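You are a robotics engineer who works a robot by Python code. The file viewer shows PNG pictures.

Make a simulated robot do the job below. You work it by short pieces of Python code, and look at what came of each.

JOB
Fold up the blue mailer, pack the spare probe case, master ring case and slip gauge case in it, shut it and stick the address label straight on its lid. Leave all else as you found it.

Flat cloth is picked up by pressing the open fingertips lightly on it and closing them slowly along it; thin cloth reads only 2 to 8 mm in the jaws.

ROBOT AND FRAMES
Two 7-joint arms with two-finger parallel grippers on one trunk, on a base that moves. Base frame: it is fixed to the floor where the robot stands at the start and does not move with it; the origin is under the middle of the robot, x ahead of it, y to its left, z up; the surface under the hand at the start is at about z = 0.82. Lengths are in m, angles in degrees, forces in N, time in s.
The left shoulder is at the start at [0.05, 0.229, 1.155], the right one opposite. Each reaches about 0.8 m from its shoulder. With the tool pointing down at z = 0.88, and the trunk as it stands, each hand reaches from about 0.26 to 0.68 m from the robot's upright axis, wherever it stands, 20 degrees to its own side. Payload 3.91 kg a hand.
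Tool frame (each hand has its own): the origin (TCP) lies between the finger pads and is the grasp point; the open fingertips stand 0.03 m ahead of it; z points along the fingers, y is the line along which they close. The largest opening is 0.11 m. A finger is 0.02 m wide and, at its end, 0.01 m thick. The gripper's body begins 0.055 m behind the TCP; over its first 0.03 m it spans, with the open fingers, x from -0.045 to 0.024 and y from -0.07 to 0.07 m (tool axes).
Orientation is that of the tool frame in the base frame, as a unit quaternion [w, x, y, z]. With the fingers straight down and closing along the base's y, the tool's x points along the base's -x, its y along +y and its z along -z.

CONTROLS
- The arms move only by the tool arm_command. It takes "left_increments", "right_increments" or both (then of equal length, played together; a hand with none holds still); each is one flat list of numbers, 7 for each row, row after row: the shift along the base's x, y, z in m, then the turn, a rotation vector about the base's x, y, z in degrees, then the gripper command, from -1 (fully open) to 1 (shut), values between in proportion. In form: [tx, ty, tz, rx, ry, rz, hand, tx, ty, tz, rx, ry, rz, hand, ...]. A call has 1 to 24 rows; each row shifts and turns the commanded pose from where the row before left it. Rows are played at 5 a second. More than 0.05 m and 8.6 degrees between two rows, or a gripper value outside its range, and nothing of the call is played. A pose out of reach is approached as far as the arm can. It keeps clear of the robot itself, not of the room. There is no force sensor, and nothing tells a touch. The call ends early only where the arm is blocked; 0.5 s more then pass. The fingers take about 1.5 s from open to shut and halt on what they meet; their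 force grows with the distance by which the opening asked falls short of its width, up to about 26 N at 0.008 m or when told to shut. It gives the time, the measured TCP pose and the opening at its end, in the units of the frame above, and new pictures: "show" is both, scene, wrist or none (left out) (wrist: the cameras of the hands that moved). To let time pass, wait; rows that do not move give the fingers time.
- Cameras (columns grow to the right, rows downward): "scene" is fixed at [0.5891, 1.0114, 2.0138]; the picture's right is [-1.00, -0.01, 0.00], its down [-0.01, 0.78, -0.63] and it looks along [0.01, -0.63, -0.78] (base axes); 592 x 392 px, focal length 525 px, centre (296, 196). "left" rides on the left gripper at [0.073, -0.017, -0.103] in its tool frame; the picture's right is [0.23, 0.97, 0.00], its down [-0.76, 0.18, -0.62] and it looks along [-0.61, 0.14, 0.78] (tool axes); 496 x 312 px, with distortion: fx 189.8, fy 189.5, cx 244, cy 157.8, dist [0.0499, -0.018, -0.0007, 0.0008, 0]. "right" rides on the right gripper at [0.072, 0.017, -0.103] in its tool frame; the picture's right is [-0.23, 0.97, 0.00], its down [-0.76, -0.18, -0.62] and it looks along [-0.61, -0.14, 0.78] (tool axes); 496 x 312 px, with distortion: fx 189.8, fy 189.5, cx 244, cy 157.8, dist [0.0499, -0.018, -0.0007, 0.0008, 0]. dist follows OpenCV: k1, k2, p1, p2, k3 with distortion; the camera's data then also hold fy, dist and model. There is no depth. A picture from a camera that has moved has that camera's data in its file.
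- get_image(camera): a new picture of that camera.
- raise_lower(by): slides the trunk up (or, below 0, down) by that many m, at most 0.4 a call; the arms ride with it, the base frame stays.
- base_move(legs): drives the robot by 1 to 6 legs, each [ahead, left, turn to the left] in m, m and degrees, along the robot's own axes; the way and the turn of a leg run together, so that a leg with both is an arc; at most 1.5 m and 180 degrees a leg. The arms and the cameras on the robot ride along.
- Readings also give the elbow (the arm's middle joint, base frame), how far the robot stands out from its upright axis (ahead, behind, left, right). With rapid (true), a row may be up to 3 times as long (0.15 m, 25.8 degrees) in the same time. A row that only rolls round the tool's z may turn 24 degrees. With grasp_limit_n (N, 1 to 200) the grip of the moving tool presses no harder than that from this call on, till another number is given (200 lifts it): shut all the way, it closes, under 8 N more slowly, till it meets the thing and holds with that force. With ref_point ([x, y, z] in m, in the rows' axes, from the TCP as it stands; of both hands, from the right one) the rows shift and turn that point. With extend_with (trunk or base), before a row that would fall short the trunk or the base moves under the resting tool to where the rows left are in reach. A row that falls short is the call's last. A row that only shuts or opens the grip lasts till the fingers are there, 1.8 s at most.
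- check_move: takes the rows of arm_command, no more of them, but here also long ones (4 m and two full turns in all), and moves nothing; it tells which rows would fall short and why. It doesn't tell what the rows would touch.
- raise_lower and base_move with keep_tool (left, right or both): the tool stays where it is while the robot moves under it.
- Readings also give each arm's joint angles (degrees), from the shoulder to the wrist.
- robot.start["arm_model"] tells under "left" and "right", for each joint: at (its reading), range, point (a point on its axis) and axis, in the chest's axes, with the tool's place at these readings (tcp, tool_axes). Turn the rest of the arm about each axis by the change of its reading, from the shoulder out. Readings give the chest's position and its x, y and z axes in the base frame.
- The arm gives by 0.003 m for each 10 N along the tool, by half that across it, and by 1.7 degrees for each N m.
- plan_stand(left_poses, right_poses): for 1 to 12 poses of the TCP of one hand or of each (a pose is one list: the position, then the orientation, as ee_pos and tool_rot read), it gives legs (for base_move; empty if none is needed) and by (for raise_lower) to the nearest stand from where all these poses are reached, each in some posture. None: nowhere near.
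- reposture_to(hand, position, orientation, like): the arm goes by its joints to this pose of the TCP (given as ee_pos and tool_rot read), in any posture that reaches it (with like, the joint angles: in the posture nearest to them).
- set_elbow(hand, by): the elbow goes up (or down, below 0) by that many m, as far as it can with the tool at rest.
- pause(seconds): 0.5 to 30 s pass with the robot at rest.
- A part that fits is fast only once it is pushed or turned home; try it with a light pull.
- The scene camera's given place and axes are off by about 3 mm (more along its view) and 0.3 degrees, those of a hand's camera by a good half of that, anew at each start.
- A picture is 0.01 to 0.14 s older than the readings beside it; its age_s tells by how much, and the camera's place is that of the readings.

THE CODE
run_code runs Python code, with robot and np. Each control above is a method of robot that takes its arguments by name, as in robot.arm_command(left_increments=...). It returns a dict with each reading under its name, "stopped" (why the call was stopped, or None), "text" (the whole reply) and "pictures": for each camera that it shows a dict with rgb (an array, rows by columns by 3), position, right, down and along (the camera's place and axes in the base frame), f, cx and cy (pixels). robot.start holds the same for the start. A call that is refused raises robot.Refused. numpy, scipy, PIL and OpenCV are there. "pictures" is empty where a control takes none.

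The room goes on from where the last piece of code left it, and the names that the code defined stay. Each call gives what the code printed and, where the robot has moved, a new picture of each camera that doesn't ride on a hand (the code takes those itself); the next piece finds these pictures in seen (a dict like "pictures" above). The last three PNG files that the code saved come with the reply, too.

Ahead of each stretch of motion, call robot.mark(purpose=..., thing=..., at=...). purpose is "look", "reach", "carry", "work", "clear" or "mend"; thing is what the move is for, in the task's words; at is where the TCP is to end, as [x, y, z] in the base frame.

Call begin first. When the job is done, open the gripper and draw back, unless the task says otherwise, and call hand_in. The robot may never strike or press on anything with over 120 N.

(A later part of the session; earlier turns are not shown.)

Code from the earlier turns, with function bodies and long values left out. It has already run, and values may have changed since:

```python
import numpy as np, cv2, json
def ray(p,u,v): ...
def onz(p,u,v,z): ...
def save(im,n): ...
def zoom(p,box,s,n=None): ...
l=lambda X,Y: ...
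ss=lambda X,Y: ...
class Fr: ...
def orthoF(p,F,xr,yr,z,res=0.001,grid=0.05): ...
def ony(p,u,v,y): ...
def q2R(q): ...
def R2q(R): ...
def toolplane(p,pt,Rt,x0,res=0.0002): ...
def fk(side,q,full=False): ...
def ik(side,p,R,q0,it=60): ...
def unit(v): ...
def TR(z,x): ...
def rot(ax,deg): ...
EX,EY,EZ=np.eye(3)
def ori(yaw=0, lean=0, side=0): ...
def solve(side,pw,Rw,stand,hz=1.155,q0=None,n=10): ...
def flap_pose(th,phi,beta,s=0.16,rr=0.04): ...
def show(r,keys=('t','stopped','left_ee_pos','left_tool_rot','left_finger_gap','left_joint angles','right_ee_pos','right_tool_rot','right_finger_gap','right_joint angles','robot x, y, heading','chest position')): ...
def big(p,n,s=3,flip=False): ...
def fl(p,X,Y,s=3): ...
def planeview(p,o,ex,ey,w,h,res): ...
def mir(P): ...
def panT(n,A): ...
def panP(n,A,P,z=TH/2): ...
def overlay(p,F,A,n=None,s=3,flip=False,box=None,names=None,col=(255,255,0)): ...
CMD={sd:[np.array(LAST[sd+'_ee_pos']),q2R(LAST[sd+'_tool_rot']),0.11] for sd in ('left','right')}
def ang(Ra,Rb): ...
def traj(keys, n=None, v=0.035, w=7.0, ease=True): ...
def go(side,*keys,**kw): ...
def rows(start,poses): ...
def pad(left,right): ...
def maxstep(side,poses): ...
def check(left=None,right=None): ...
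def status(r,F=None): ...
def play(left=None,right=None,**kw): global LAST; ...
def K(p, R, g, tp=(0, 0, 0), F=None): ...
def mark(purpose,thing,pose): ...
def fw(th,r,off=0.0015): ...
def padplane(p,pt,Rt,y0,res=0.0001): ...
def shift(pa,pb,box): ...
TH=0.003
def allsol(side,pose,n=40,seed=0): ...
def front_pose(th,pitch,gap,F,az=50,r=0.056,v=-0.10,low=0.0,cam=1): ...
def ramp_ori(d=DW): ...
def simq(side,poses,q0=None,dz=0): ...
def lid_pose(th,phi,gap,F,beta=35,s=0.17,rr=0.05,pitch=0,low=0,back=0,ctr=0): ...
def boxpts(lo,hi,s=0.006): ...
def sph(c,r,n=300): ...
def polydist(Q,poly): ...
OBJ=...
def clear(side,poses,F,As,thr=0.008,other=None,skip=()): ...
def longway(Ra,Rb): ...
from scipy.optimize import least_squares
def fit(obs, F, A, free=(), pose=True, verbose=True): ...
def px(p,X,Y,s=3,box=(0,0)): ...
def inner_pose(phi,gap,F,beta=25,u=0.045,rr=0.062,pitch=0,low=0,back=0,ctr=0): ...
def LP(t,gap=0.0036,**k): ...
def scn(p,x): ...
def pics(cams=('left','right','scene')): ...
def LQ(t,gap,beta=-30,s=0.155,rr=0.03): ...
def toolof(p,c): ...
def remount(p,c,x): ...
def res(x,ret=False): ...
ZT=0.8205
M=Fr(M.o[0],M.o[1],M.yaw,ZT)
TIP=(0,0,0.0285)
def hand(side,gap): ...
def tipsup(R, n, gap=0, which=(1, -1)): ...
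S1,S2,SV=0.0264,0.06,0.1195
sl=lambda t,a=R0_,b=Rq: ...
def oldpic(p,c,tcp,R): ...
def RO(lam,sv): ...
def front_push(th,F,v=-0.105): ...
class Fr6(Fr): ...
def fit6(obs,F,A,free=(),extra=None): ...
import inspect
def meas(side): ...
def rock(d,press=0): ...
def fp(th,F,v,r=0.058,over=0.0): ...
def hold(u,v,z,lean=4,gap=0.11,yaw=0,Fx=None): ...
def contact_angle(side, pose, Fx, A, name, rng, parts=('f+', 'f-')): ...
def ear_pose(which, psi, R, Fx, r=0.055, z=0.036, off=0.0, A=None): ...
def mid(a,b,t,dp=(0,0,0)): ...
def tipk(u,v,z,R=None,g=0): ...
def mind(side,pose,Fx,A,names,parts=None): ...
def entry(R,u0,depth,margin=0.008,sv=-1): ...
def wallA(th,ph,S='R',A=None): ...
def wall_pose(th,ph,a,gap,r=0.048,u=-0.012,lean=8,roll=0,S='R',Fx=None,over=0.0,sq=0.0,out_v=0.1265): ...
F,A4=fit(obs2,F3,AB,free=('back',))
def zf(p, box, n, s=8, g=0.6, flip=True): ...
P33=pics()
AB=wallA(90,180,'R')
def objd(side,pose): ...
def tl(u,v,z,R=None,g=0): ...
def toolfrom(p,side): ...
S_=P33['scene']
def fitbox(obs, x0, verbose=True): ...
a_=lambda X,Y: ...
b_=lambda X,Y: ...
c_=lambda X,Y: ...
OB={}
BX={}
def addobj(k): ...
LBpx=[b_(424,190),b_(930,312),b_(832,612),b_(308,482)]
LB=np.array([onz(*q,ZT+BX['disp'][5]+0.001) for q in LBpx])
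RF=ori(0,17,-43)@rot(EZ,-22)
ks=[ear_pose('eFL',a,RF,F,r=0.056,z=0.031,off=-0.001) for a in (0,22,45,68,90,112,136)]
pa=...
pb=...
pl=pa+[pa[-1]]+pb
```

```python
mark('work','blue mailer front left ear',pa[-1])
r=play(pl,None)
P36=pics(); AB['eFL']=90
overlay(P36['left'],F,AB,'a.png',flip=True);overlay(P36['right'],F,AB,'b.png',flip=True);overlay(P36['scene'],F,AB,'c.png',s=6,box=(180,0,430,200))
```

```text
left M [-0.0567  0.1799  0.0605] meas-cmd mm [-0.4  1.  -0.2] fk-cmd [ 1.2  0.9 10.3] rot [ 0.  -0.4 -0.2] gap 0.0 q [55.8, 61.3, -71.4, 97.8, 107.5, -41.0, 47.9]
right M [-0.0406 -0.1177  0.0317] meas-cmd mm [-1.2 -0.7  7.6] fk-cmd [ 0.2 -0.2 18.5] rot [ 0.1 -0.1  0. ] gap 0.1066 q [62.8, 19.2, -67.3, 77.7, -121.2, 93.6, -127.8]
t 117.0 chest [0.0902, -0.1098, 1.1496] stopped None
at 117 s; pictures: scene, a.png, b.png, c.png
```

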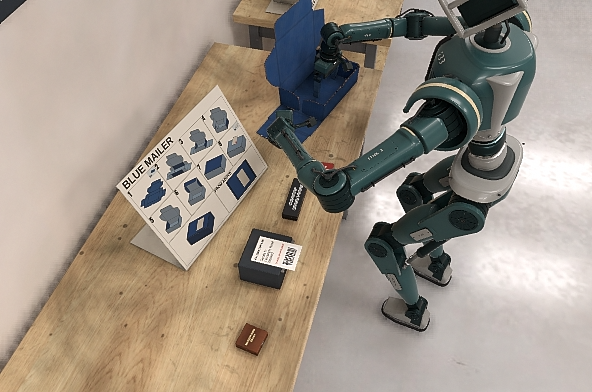

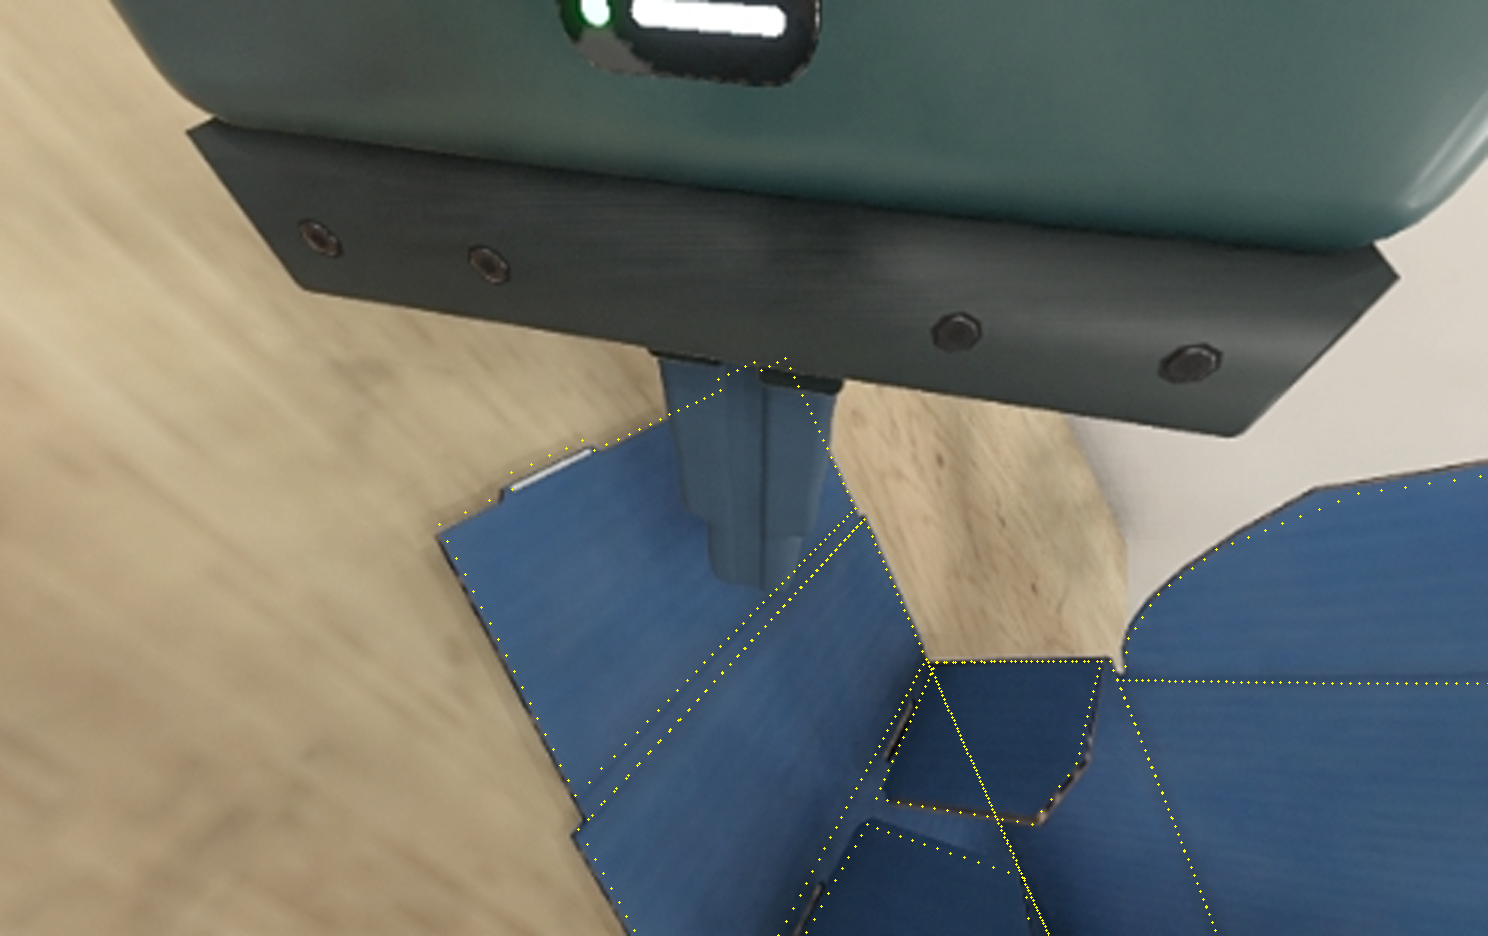

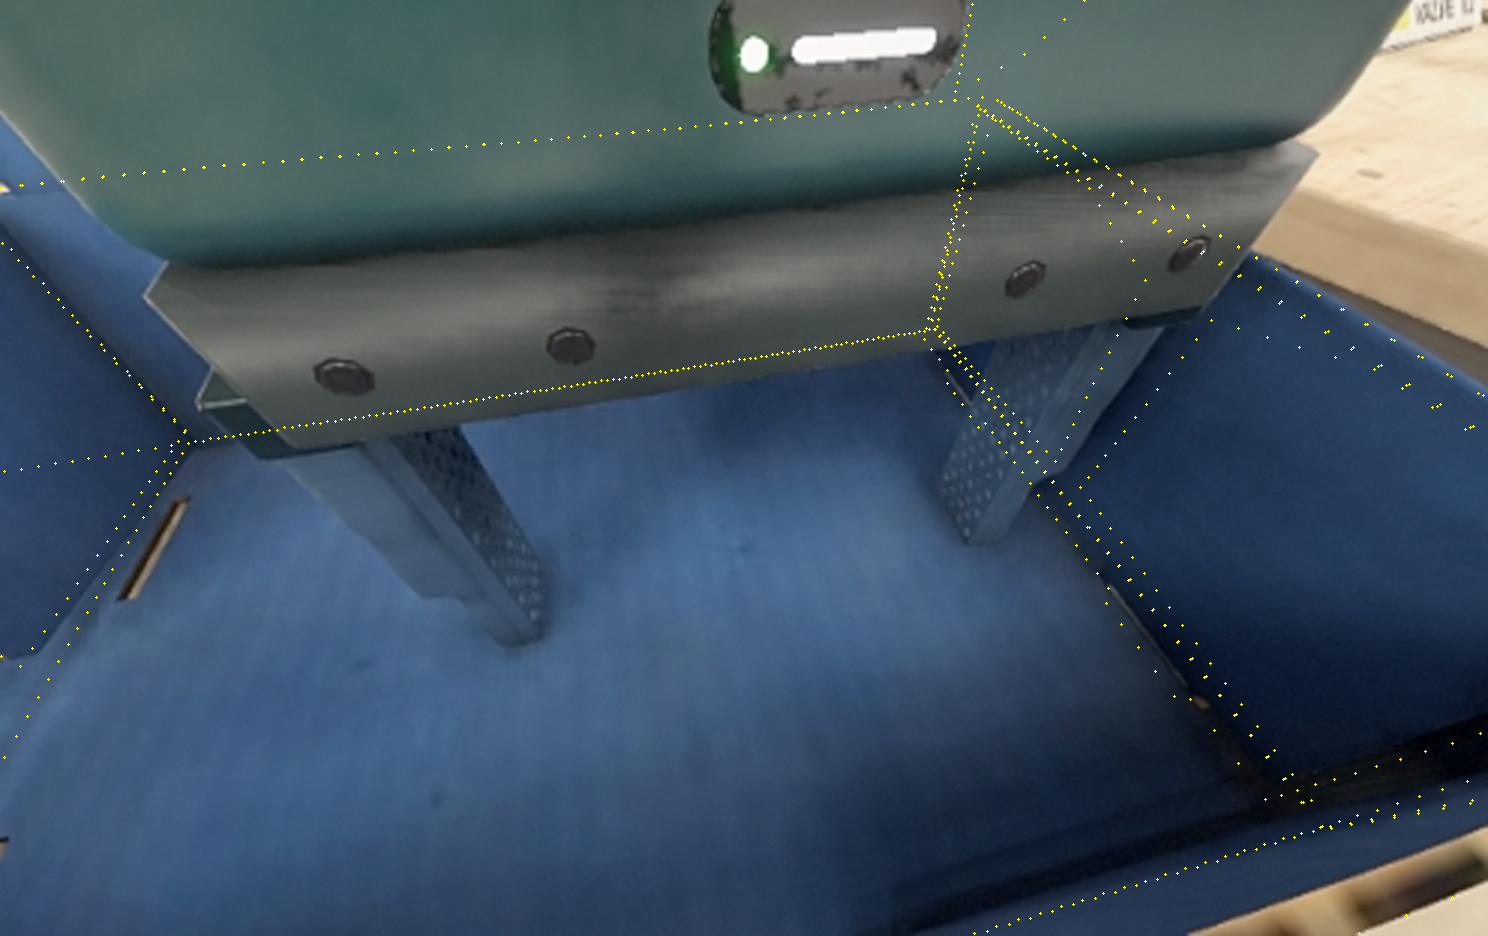

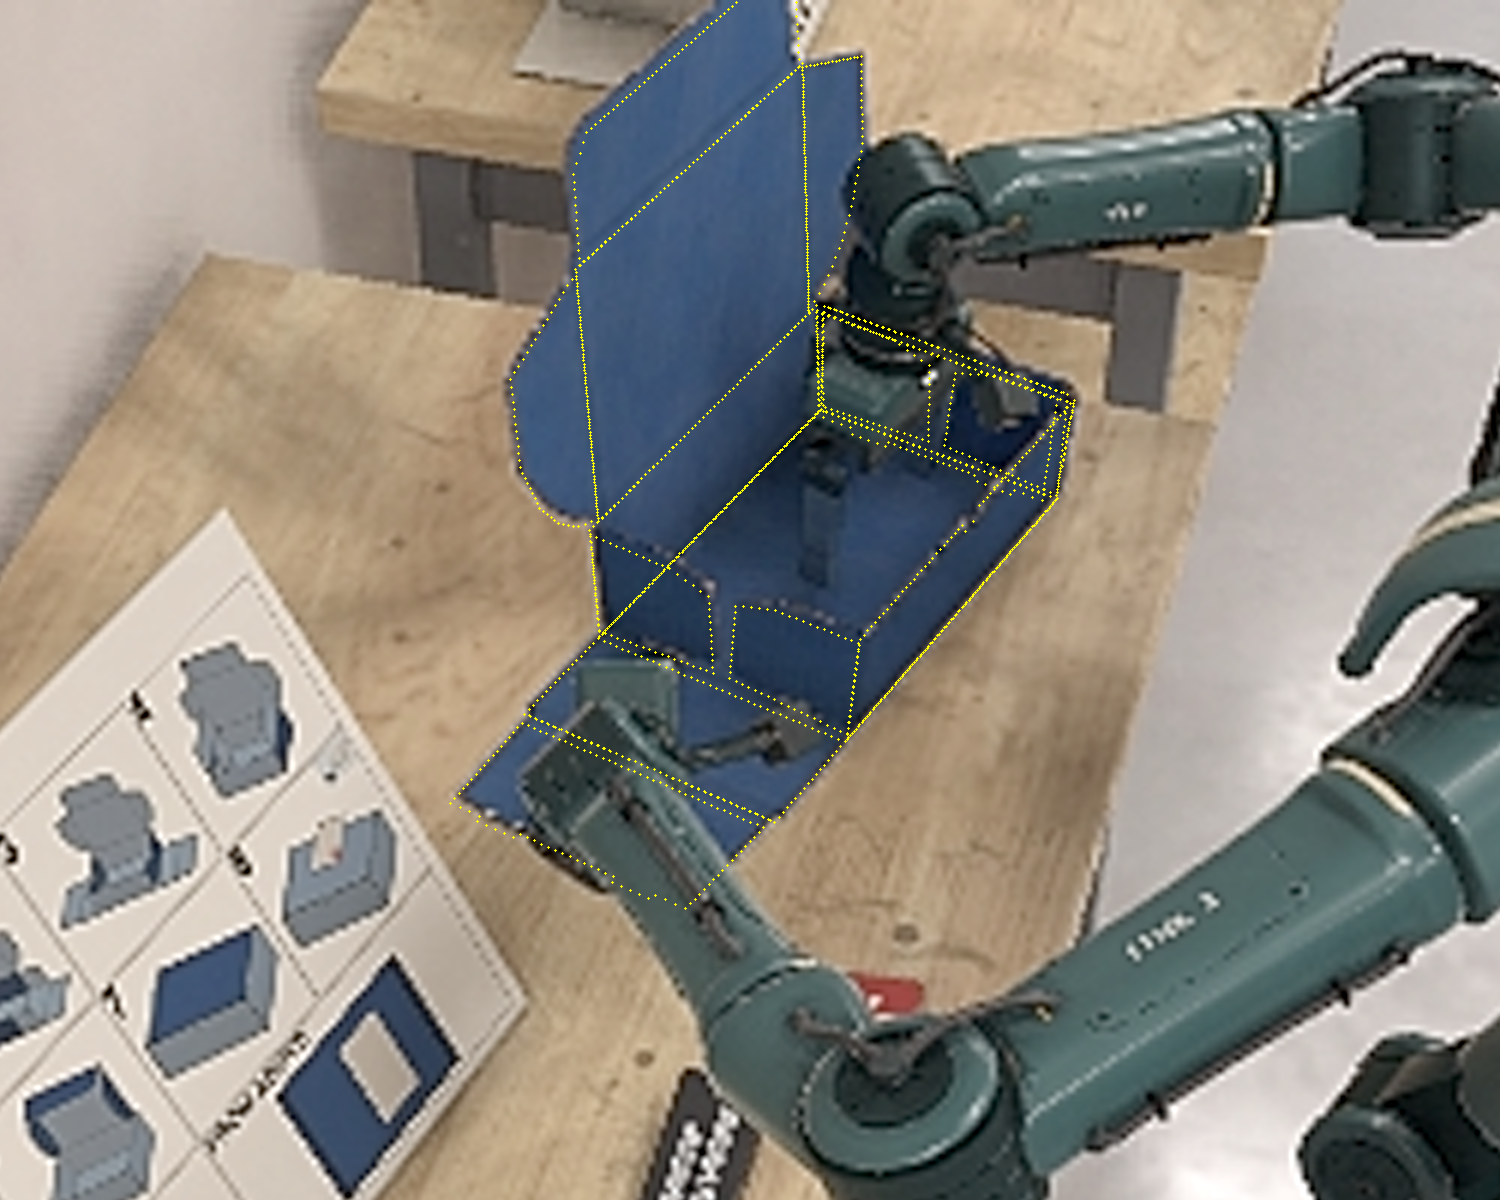

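```python
RU=ori(0,30,-46)@rot(EZ,-28)
w0=tl(-0.055,0.312,0.02,RU); w1=tl(-0.045,0.252,0.017,RU)
pl=go('left',tl(-0.045,0.29,0.038,ori(0,26,-46)@rot(EZ,-26)),w0,n=9)
Rp=ori(0,4,0)
def pinch(t,g=0.0,z=0.036):
    Rt=rot(EX,t); c=np.array([0,-0.1245,0]); return K(Rt@(np.array([0.0,-0.1215,z])-c)+c+[0,0,0.001*min(t,1)],Rt@Rp,g,TIP,F)
c=tuple(CMD['right'])
pr=go('right',hold(-0.01,-0.035,0.03,gap=0.10),hold(-0.009,-0.05,0.075,gap=0.08),K([0,-0.085,0.094],Rp,0.06,TIP,F),K([0,-0.12,0.09],Rp,0.042,TIP,F),pinch(0,0.032,0.065),pinch(0,0.022),n=14,v=0.025)
check(pl,pr)
clear('left',pl,F,AB,thr=0.015); clear('right',pr[2:],F,AB,thr=0.008)
def tiltF(t):
    import copy; Fx=copy.copy(F); Rt=rot(EX,t); c=np.array([0,-0.1245,0]); Fx.R=F.R@Rt; Fx.o=F.w(c-Rt@c); return Fx
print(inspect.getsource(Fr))
```

```text
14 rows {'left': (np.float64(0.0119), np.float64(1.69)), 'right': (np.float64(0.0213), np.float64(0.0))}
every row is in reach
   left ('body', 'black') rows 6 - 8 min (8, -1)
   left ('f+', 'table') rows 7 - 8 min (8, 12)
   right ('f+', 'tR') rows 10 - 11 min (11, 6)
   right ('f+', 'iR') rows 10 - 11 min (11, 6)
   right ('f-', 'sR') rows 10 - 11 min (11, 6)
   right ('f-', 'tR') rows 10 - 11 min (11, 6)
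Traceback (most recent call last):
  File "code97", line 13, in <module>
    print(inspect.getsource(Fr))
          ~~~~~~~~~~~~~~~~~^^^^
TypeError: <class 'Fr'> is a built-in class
at 117 s; pictures: scene
```

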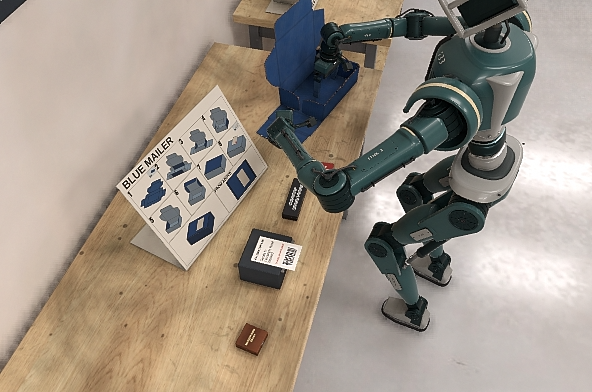

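```python
print(F.__dict__.keys())
RU=ori(0,24,-45)@rot(EZ,-35)
w0=tl(-0.05,0.305,0.04,RU); wm=tl(-0.044,0.28,0.024,RU); w1=tl(-0.04,0.253,0.018,RU)
for k in (w0,wm,w1):
    print(objd('left',k),mind('left',k,F,AB,['table']).round(3),[mind('left',k,tiltF(t),AB,['iL']).round(3)[0] for t in (0,4,6,8,10,12)])
print(tiltF(10).w([0,0.28,0])-F.w([0,0.28,0]))
```

```text
dict_keys(['o', 'yaw', 'R'])
{'board': 0.05, 'board2': 0.748, 'red': 0.044, 'black': 0.033, 'brown': 0.403, 'disp': 0.163, 'label': 0.179} [0.031] [np.float64(0.037), np.float64(0.018), np.float64(0.012), np.float64(0.016), np.float64(0.027), np.float64(0.037)]
{'board': 0.042, 'board2': 0.722, 'red': 0.028, 'black': 0.035, 'brown': 0.422, 'disp': 0.179, 'label': 0.196} [0.015] [np.float64(0.013), np.float64(-0.001), np.float64(-0.001), np.float64(0.004), np.float64(0.016), np.float64(0.029)]
{'board': 0.046, 'board2': 0.696, 'red': 0.019, 'black': 0.044, 'brown': 0.446, 'disp': 0.202, 'label': 0.219} [0.009] [np.float64(0.006), np.float64(-0.001), np.float64(-0.001), np.float64(-0.001), np.float64(0.003), np.float64(0.012)]
[-0.00323478 -0.00522498  0.07024069]
at 117 s; pictures: none, as the robot has not moved
```

```python
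pl=go('left',tl(-0.043,0.285,0.042,ori(0,23,-45)@rot(EZ,-32)),w0,n=9)
pr=go('right',hold(-0.01,-0.035,0.03,gap=0.10),hold(-0.009,-0.05,0.075,gap=0.08),K([0,-0.085,0.094],Rp,0.06,TIP,F),K([0,-0.12,0.09],Rp,0.042,TIP,F),pinch(0,0.034,0.065),pinch(0,0.024),n=14,v=0.025)
pr+=[pinch(0,0.0)]
clear('left',pl,F,AB,thr=0.015)
mark('reach','blue mailer right side wall',pr[-1])
r=play(pl,pr)
pr=[pinch(t) for t in (0,1,3.5,6.5,9.5,11.5,12)]
mark('work','blue mailer',pr[-1])
r=play(None,pr)
P37=pics(); Ft=tiltF(12)
overlay(P37['left'],Ft,AB,'a.png',flip=True);overlay(P37['right'],Ft,AB,'b.png',flip=True);overlay(P37['scene'],Ft,AB,'c.png',s=6,box=(180,0,430,200))
```

```text
left clear
left M [-0.0766  0.2448  0.0586] meas-cmd mm [0.2 0.4 0.2] fk-cmd [-0.9  0.7  5. ] rot [-0.1 -0.1 -0.1] gap 0.0 q [49.5, 72.0, -69.1, 101.3, 114.5, -36.0, 48.5]
right M [-0.0436 -0.2037  0.0645] meas-cmd mm [ 0.5 -0.3  0.1] fk-cmd [-0.4 -0.8  5.3] rot [0.3 0.  0.3] gap 0.0085 q [64.9, 32.6, -66.3, 84.8, -114.7, 94.1, -133.3]
t 121.5 chest [0.0928, -0.1097, 1.1525] stopped None
left M [-0.0766  0.2448  0.0584] meas-cmd mm [ 0.2  0.4 -0. ] fk-cmd [-0.9  0.6  5.1] rot [-0.1 -0.1 -0.1] gap 0.0 q [49.5, 72.0, -69.1, 101.3, 114.6, -36.0, 48.5]
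right M [-0.0447 -0.2171  0.064 ] meas-cmd mm [ 0.3 -0.3 -0.6] fk-cmd [-1.3 -1.4  4.7] rot [0.2 0.  0.1] gap 0.0085 q [60.5, 38.3, -60.3, 85.8, -107.0, 86.9, -138.6]
t 123.3 chest [0.0929, -0.1098, 1.1525] stopped None
at 123 s; pictures: scene, a.png, b.png, c.png
```

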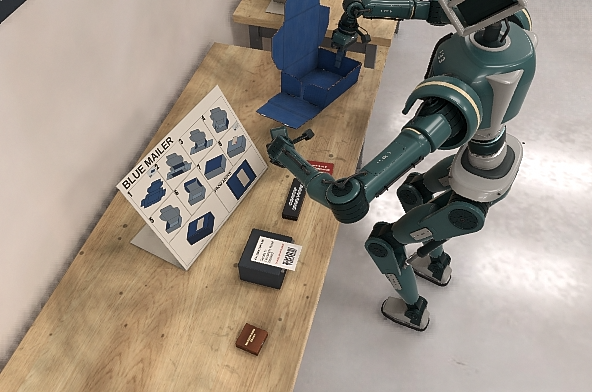

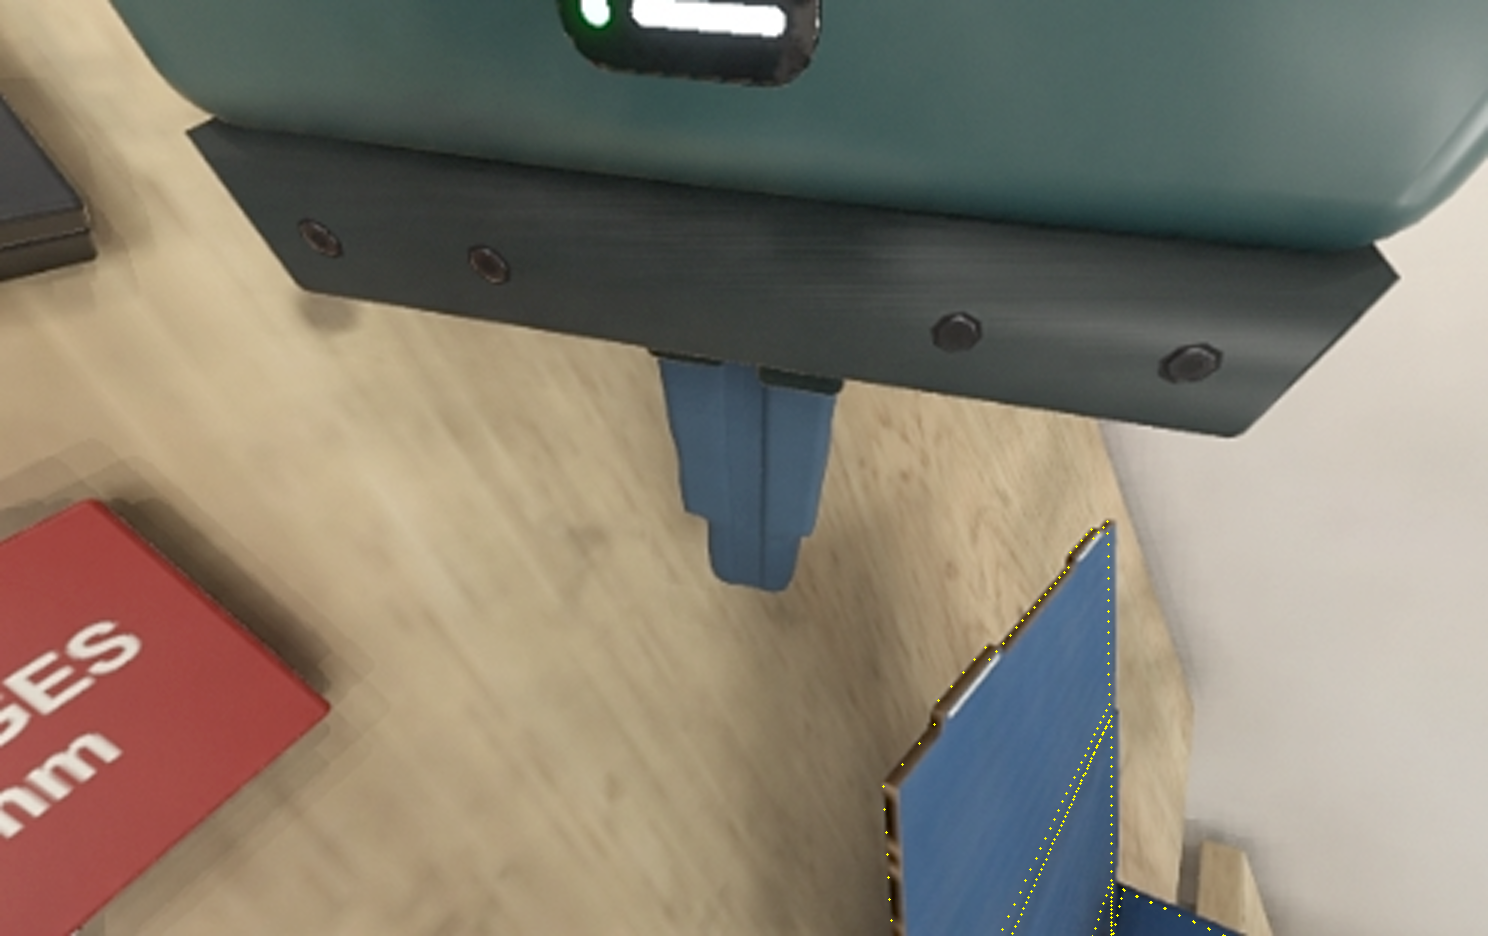

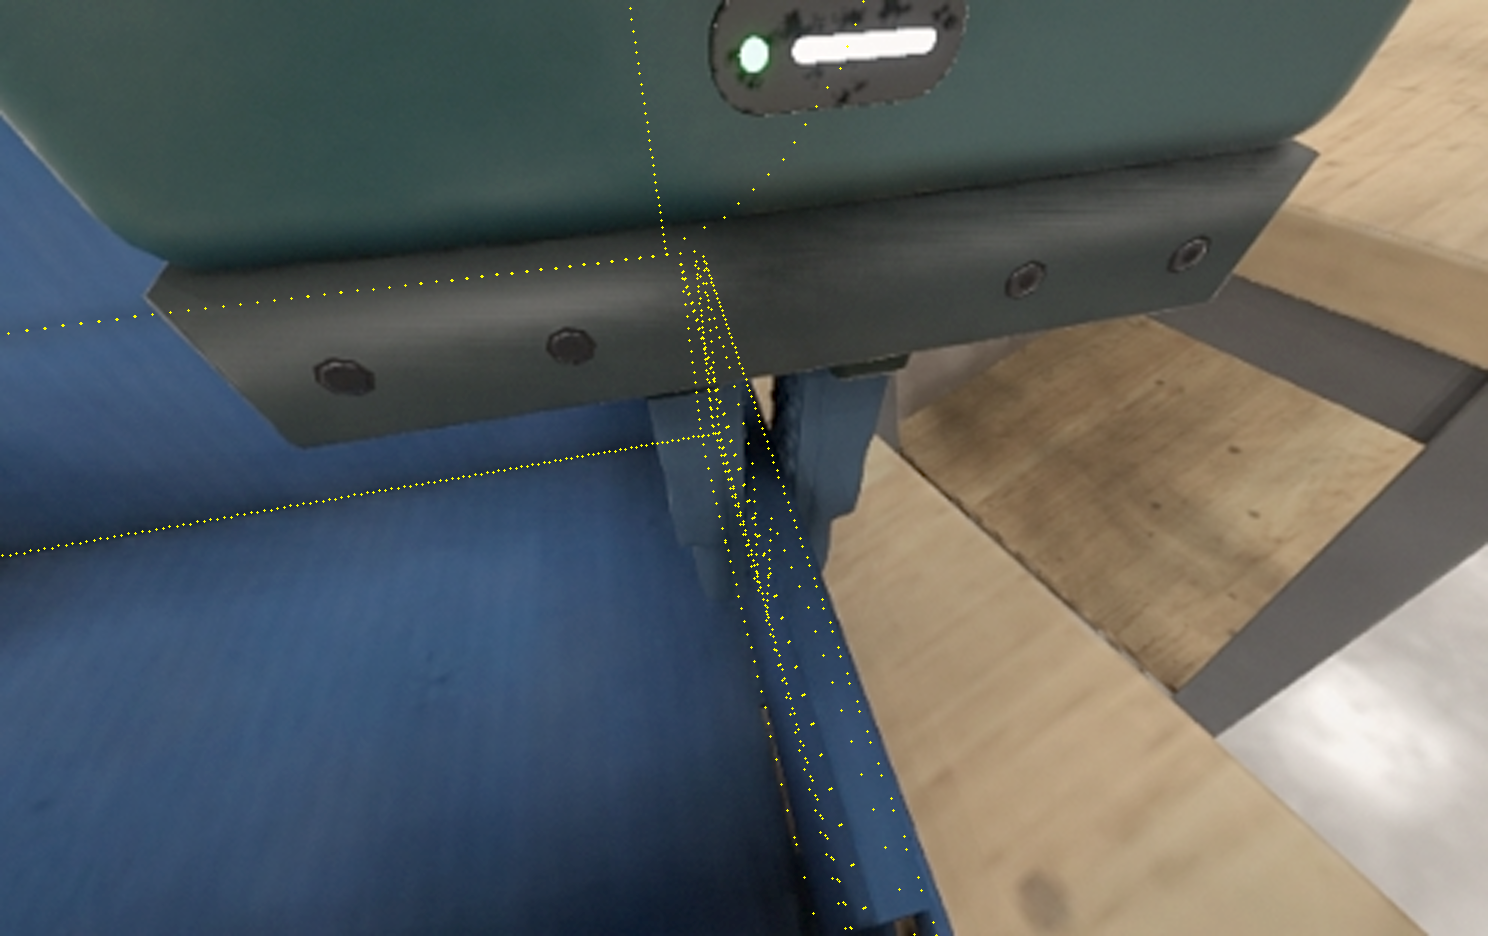

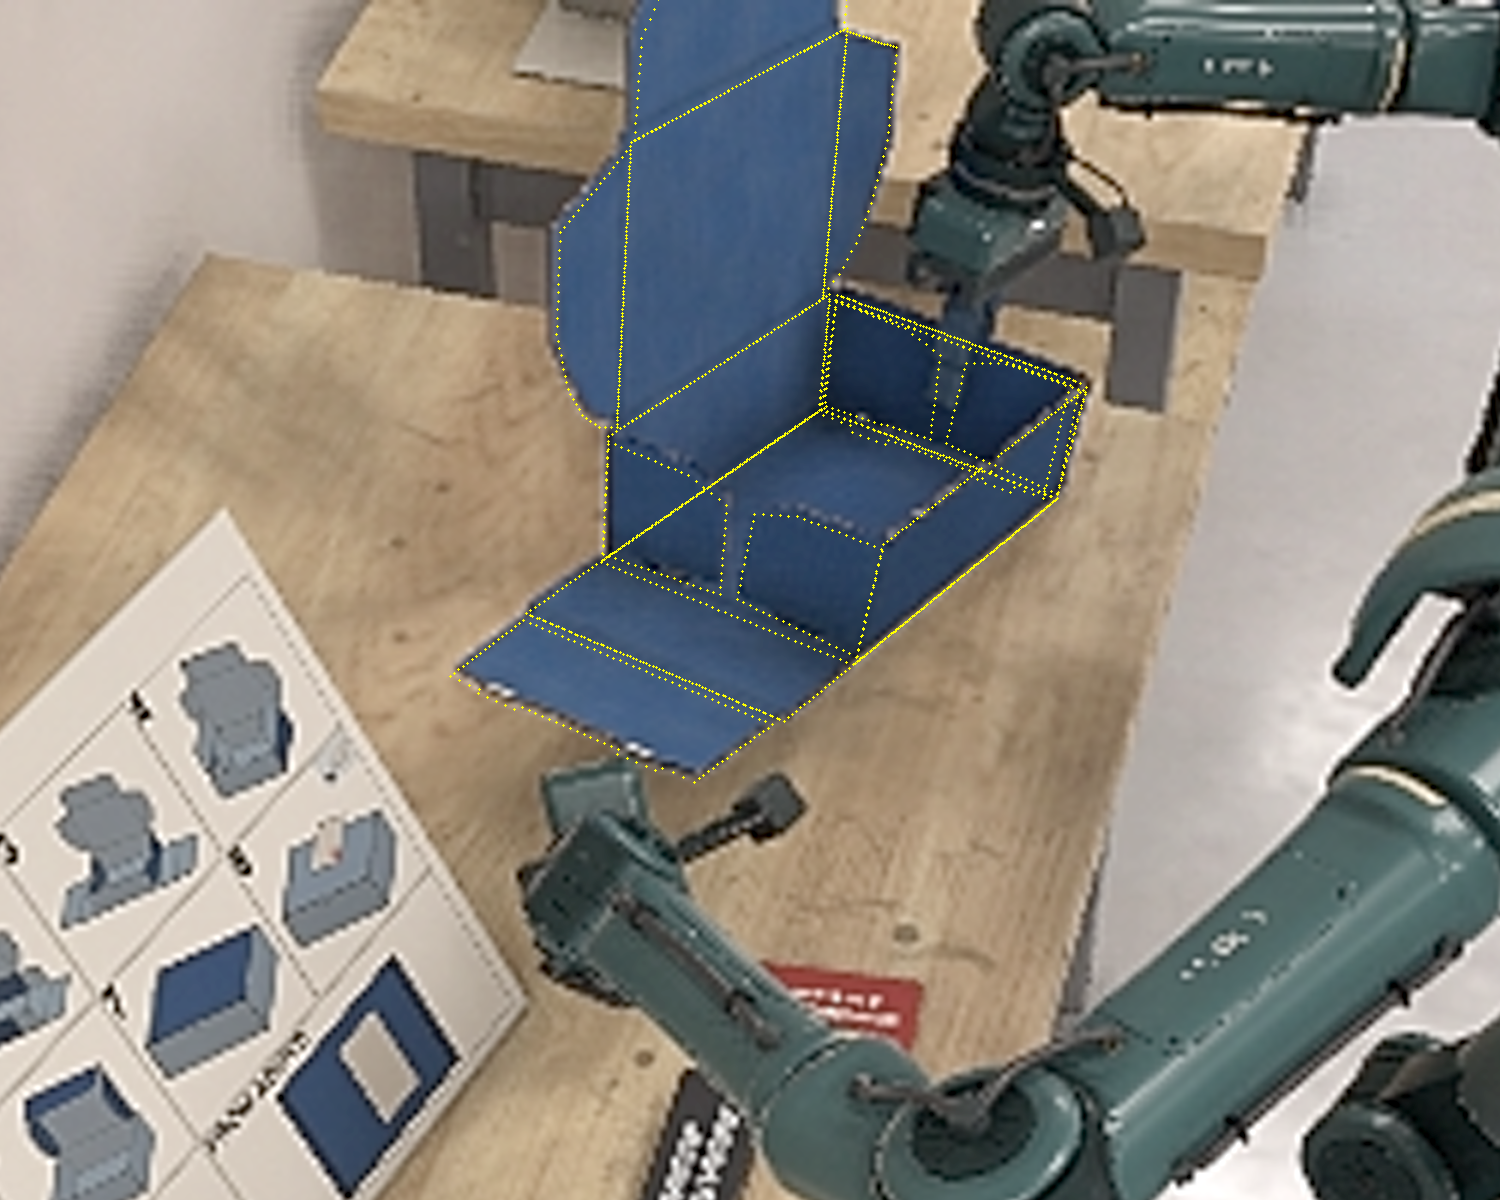

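```python
w1=tl(-0.038,0.247,0.025,RU)
print(objd('left',w1),mind('left',w1,tiltF(12),AB,['iL']))
pl=go('left',tl(-0.044,0.28,0.028,RU),w1,n=5)
pr=[tuple(CMD['right'])]*4+[pinch(10.5),pinch(8),pinch(6.2),pinch(5.5,0.008),pinch(5.5,0.022,0.04)]
pr+=traj([pr[-1],pinch(4,0.038,0.078),K([-0.002,-0.112,0.098],ori(0,4,2),0.05,TIP,F),hold(-0.01,-0.06,0.096,gap=0.08),hold(-0.01,-0.035,0.07,gap=0.10),hold(-0.01,-0.035,0.025,gap=0.106),hold(-0.01,-0.035,-0.005,gap=0.106)],n=15,v=0.025)
clear('right',pr[9:20],tiltF(6),AB,thr=0.006)
mark('reach','blue mailer left side wall',w1)
r=play(pl,pr)
P38=pics(); A=wallA(17,12,'L')
overlay(P38['left'],F,A,'a.png',flip=True);overlay(P38['right'],F,A,'b.png',flip=True);overlay(P38['scene'],F,A,'c.png',s=6,box=(180,0,430,200))
```

```text
{'board': 0.052, 'board2': 0.69, 'red': 0.024, 'black': 0.052, 'brown': 0.454, 'disp': 0.21, 'label': 0.228} [0.00448865]
   right clear
left M [-0.0687  0.1865  0.0439] meas-cmd mm [-0.4  0.7  0.5] fk-cmd [-0.2  1.5  6.9] rot [-0.  -0.1 -0.1] gap 0.0 q [52.0, 64.4, -72.9, 102.3, 101.2, -32.3, 62.3]
right M [-0.0397 -0.118   0.0333] meas-cmd mm [-0.2 -1.   9.2] fk-cmd [ 0.7 -0.1 15.5] rot [ 0.   0.2 -0.1] gap 0.1056 q [65.3, 19.8, -71.6, 76.8, -117.6, 91.1, -126.8]
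t 129.0 chest [0.0922, -0.1106, 1.152] stopped None
at 129 s; pictures: scene, a.png, b.png, c.png
```

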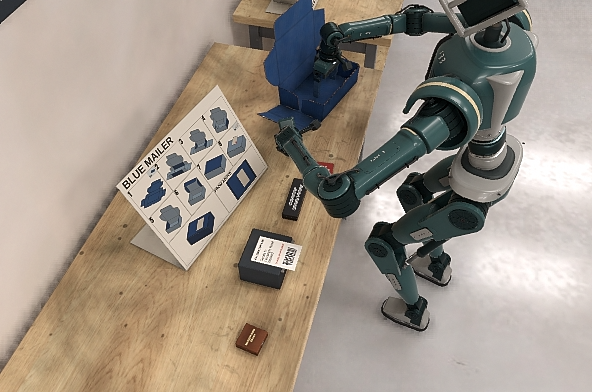

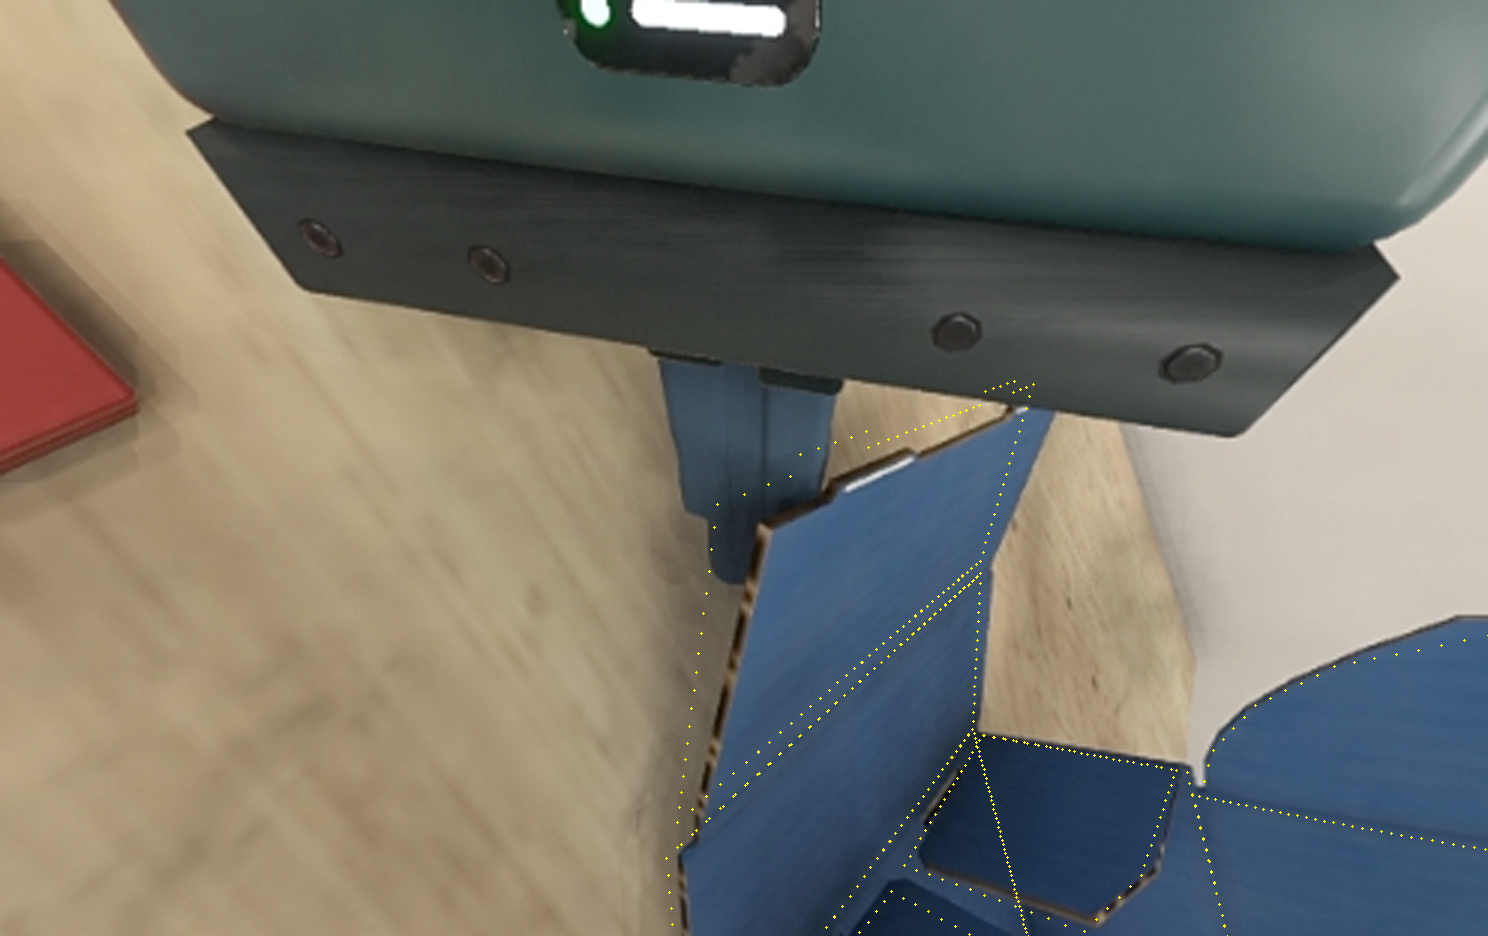

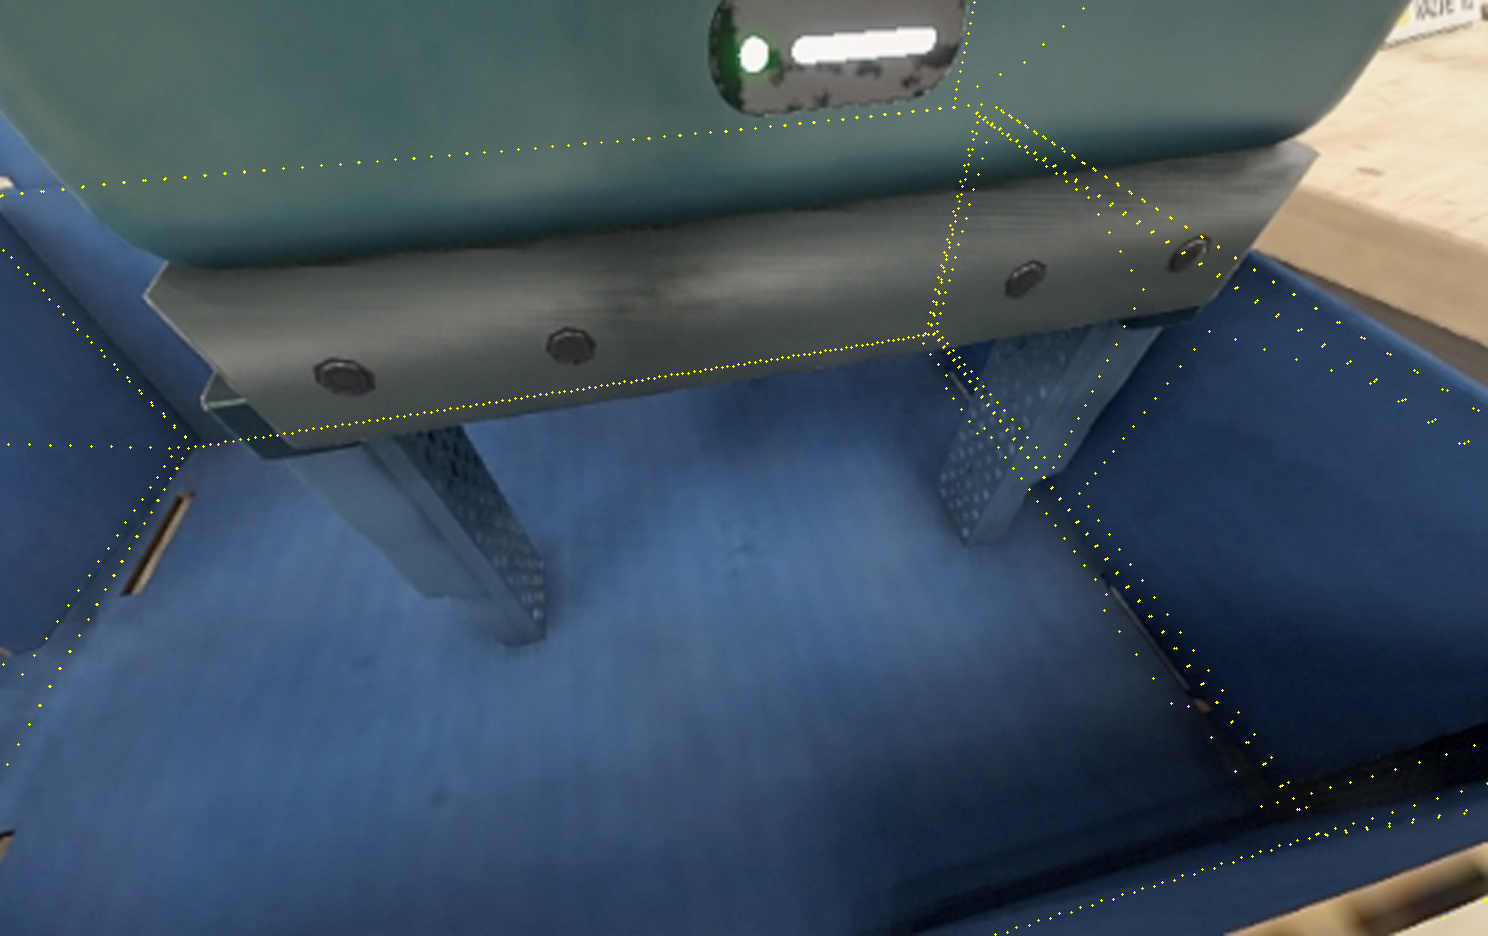

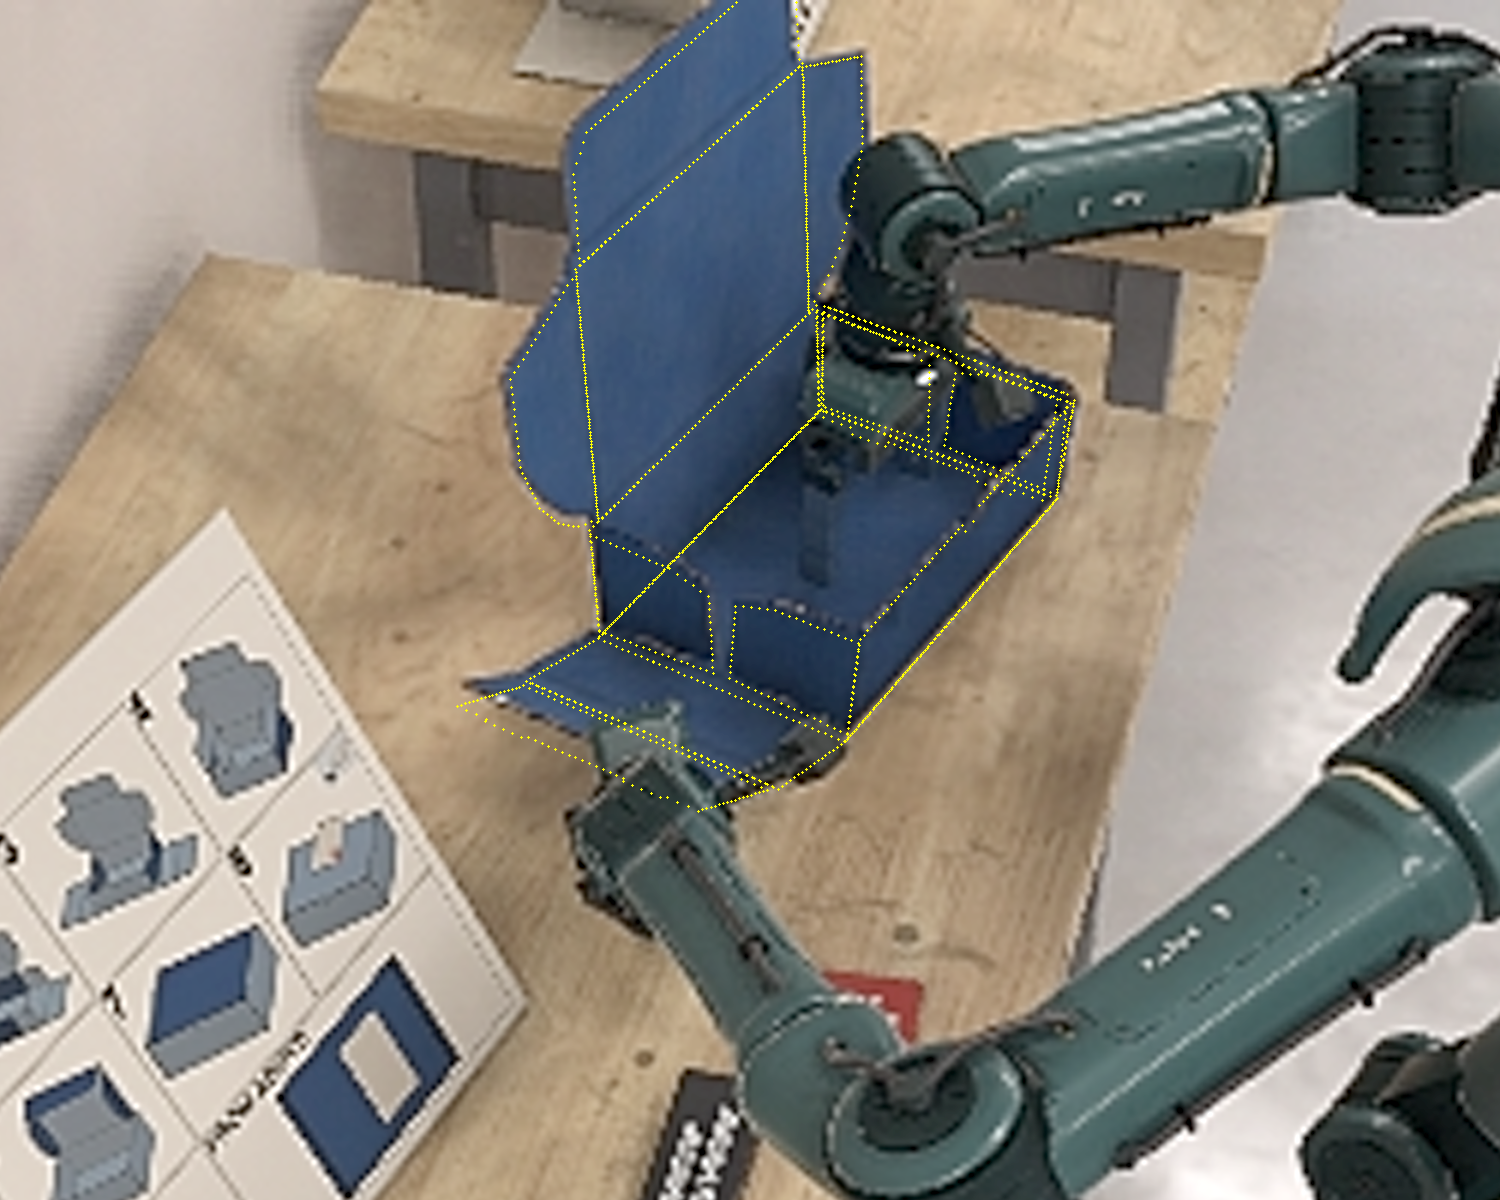

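```python
pR=P38['right']; pL=P38['left']
obs=[fl(pR,187,494)+('base',(S2,SV),TH),fl(pR,126,595)+('base',(S1,SV),TH),fl(pR,8,833)+('base',(-S1,SV),TH),fl(pR,1204,708)+('base',(-S2,-SV),TH),fl(pL,980,733)+('base',(0.082,0.125)),fl(pL,764,525)+('iL',(-0.0755,0.2806)),fl(pL,682,855)+('sL',(-0.082,0.2)),fl(pL,992,562)+('sL',(0.082,0.2))]
F5,A5=fit(obs,F,wallA(18,16,'L'),free=('sL','iL'))
RS_L=[(34,22,50,21,27,-0.032,0.048),(52,25,52,18,18,-0.025,0.048),(71,28,52,14,9,-0.018,0.048)]
WL=lambda *a,**k: wall_pose(*a,S='L',Fx=F5,**k)
ks=[WL(th,ph,a,0,r=r_,u=u,lean=ln,roll=ro) for th,ph,a,ln,ro,u,r_ in RS_L]+[WL(90,32,48,0.02,lean=10,roll=2),WL(90,46,44,0.056)]
ks2=[WL(90,66,38,0.065,over=0.002),WL(90,88,29,None,over=0.002),WL(90,108,18,None,over=0.002,sq=0.001),WL(90,128,9,None,over=0.002,sq=0.002),WL(90,145,4,None,over=0.002,sq=0.002)]
print(ang(ks[0][1],CMD['left'][1]))
for k,(th,ph) in zip(ks+ks2,[x[:2] for x in RS_L]+[(90,x) for x in (32,46,66,88,108,128,145)]):
    print(th,ph,round(k[2],3),F5.l(k[0]+k[1]@np.array(TIP)).round(3),mind('left',k,F5,wallA(th,ph,'L'),['iL','sL'],['f+']).round(3),mind('left',k,F5,wallA(th,ph,'L'),['iL','sL'],['f-']).round(3))
pl=go('left',*ks,n=14,v=0.02); pl2=traj([pl[-1]]+ks2,n=12,v=0.015,w=5)
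check(pl+pl2,None)
clear('left',pl+pl2,F5,AB,thr=0.015,other=[meas('right')],skip=('iL','sL','tL','eFL','eBL'))
```

```text
in M: [-0.0327 -0.0829  0.    ] dyaw -3.51 {'sL': np.float64(18.2), 'iL': np.float64(7.2)} res mm [2.  1.3 2.2 0.3 2.3 0.5 0.5 5.4]
8.250454777847587
34 22 0.0 [-0.032  0.23   0.08 ] [0.007 0.05 ] [-0.001  0.052]
52 25 0.0 [-0.025  0.196  0.111] [0.006 0.049] [-0.001  0.053]
71 28 0.0 [-0.018  0.15   0.128] [0.003 0.046] [-0.001  0.054]
90 32 0.02 [-0.012  0.109  0.117] [0.004 0.024] [-0.001  0.051]
90 46 0.056 [-0.012  0.111  0.097] [0.009 0.004] [-0.001  0.051]
90 66 0.065 [-0.012  0.105  0.081] [0.019 0.003] [-0.001  0.05 ]
90 88 0.061 [-0.012  0.1    0.068] [ 0.018 -0.   ] [-0.001  0.047]
90 108 0.054 [-0.012  0.101  0.058] [ 0.015 -0.001] [-0.001  0.042]
90 128 0.044 [-0.012  0.104  0.047] [ 0.011 -0.001] [-0.001  0.036]
90 145 0.034 [-0.012  0.109  0.038] [ 0.009 -0.001] [-0.001  0.028]
26 rows {'left': (np.float64(0.024), np.float64(4.15))}
every row is in reach
   left ('body', 'OTHER') rows 23 - 25 min (24, 13)
at 129 s; pictures: scene
```

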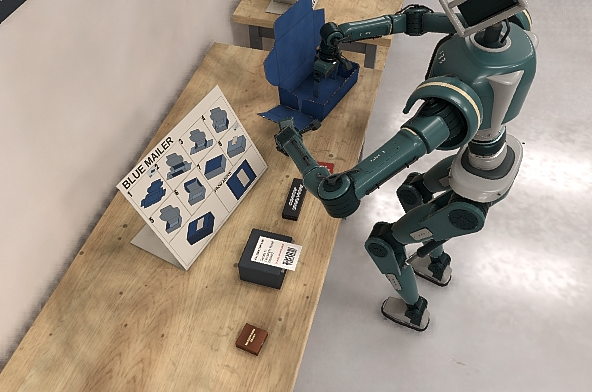

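```python
F=F5
mark('work','blue mailer left side wall',pl[-1])
r=play(pl,None)
P39=pics(); A=wallA(90,46,'L')
overlay(P39['left'],F,A,'a.png',flip=True,names=['iL','sL','tL','front']);overlay(P39['right'],F,A,'b.png',flip=True,names=['eBL','base']);overlay(P39['scene'],F,A,'c.png',s=6,box=(180,0,430,200))
```

```text
left M [-0.041   0.0485  0.1196] meas-cmd mm [-0.5  0.1  2.2] fk-cmd [ 0.  -0.1  9.2] rot [-0.5  0.1  0. ] gap 0.0561 q [68.5, 40.7, -73.3, 91.0, 101.0, -55.3, 42.1]
right M [-0.0397 -0.118   0.0333] meas-cmd mm [-0.2 -1.   9.2] fk-cmd [ 1.5 -0.3 16.4] rot [ 0.   0.1 -0.1] gap 0.1056 q [65.4, 19.8, -71.6, 76.8, -117.7, 91.1, -126.8]
t 132.3 chest [0.0921, -0.1106, 1.1518] stopped None
at 132 s; pictures: scene, a.png, b.png, c.png
```

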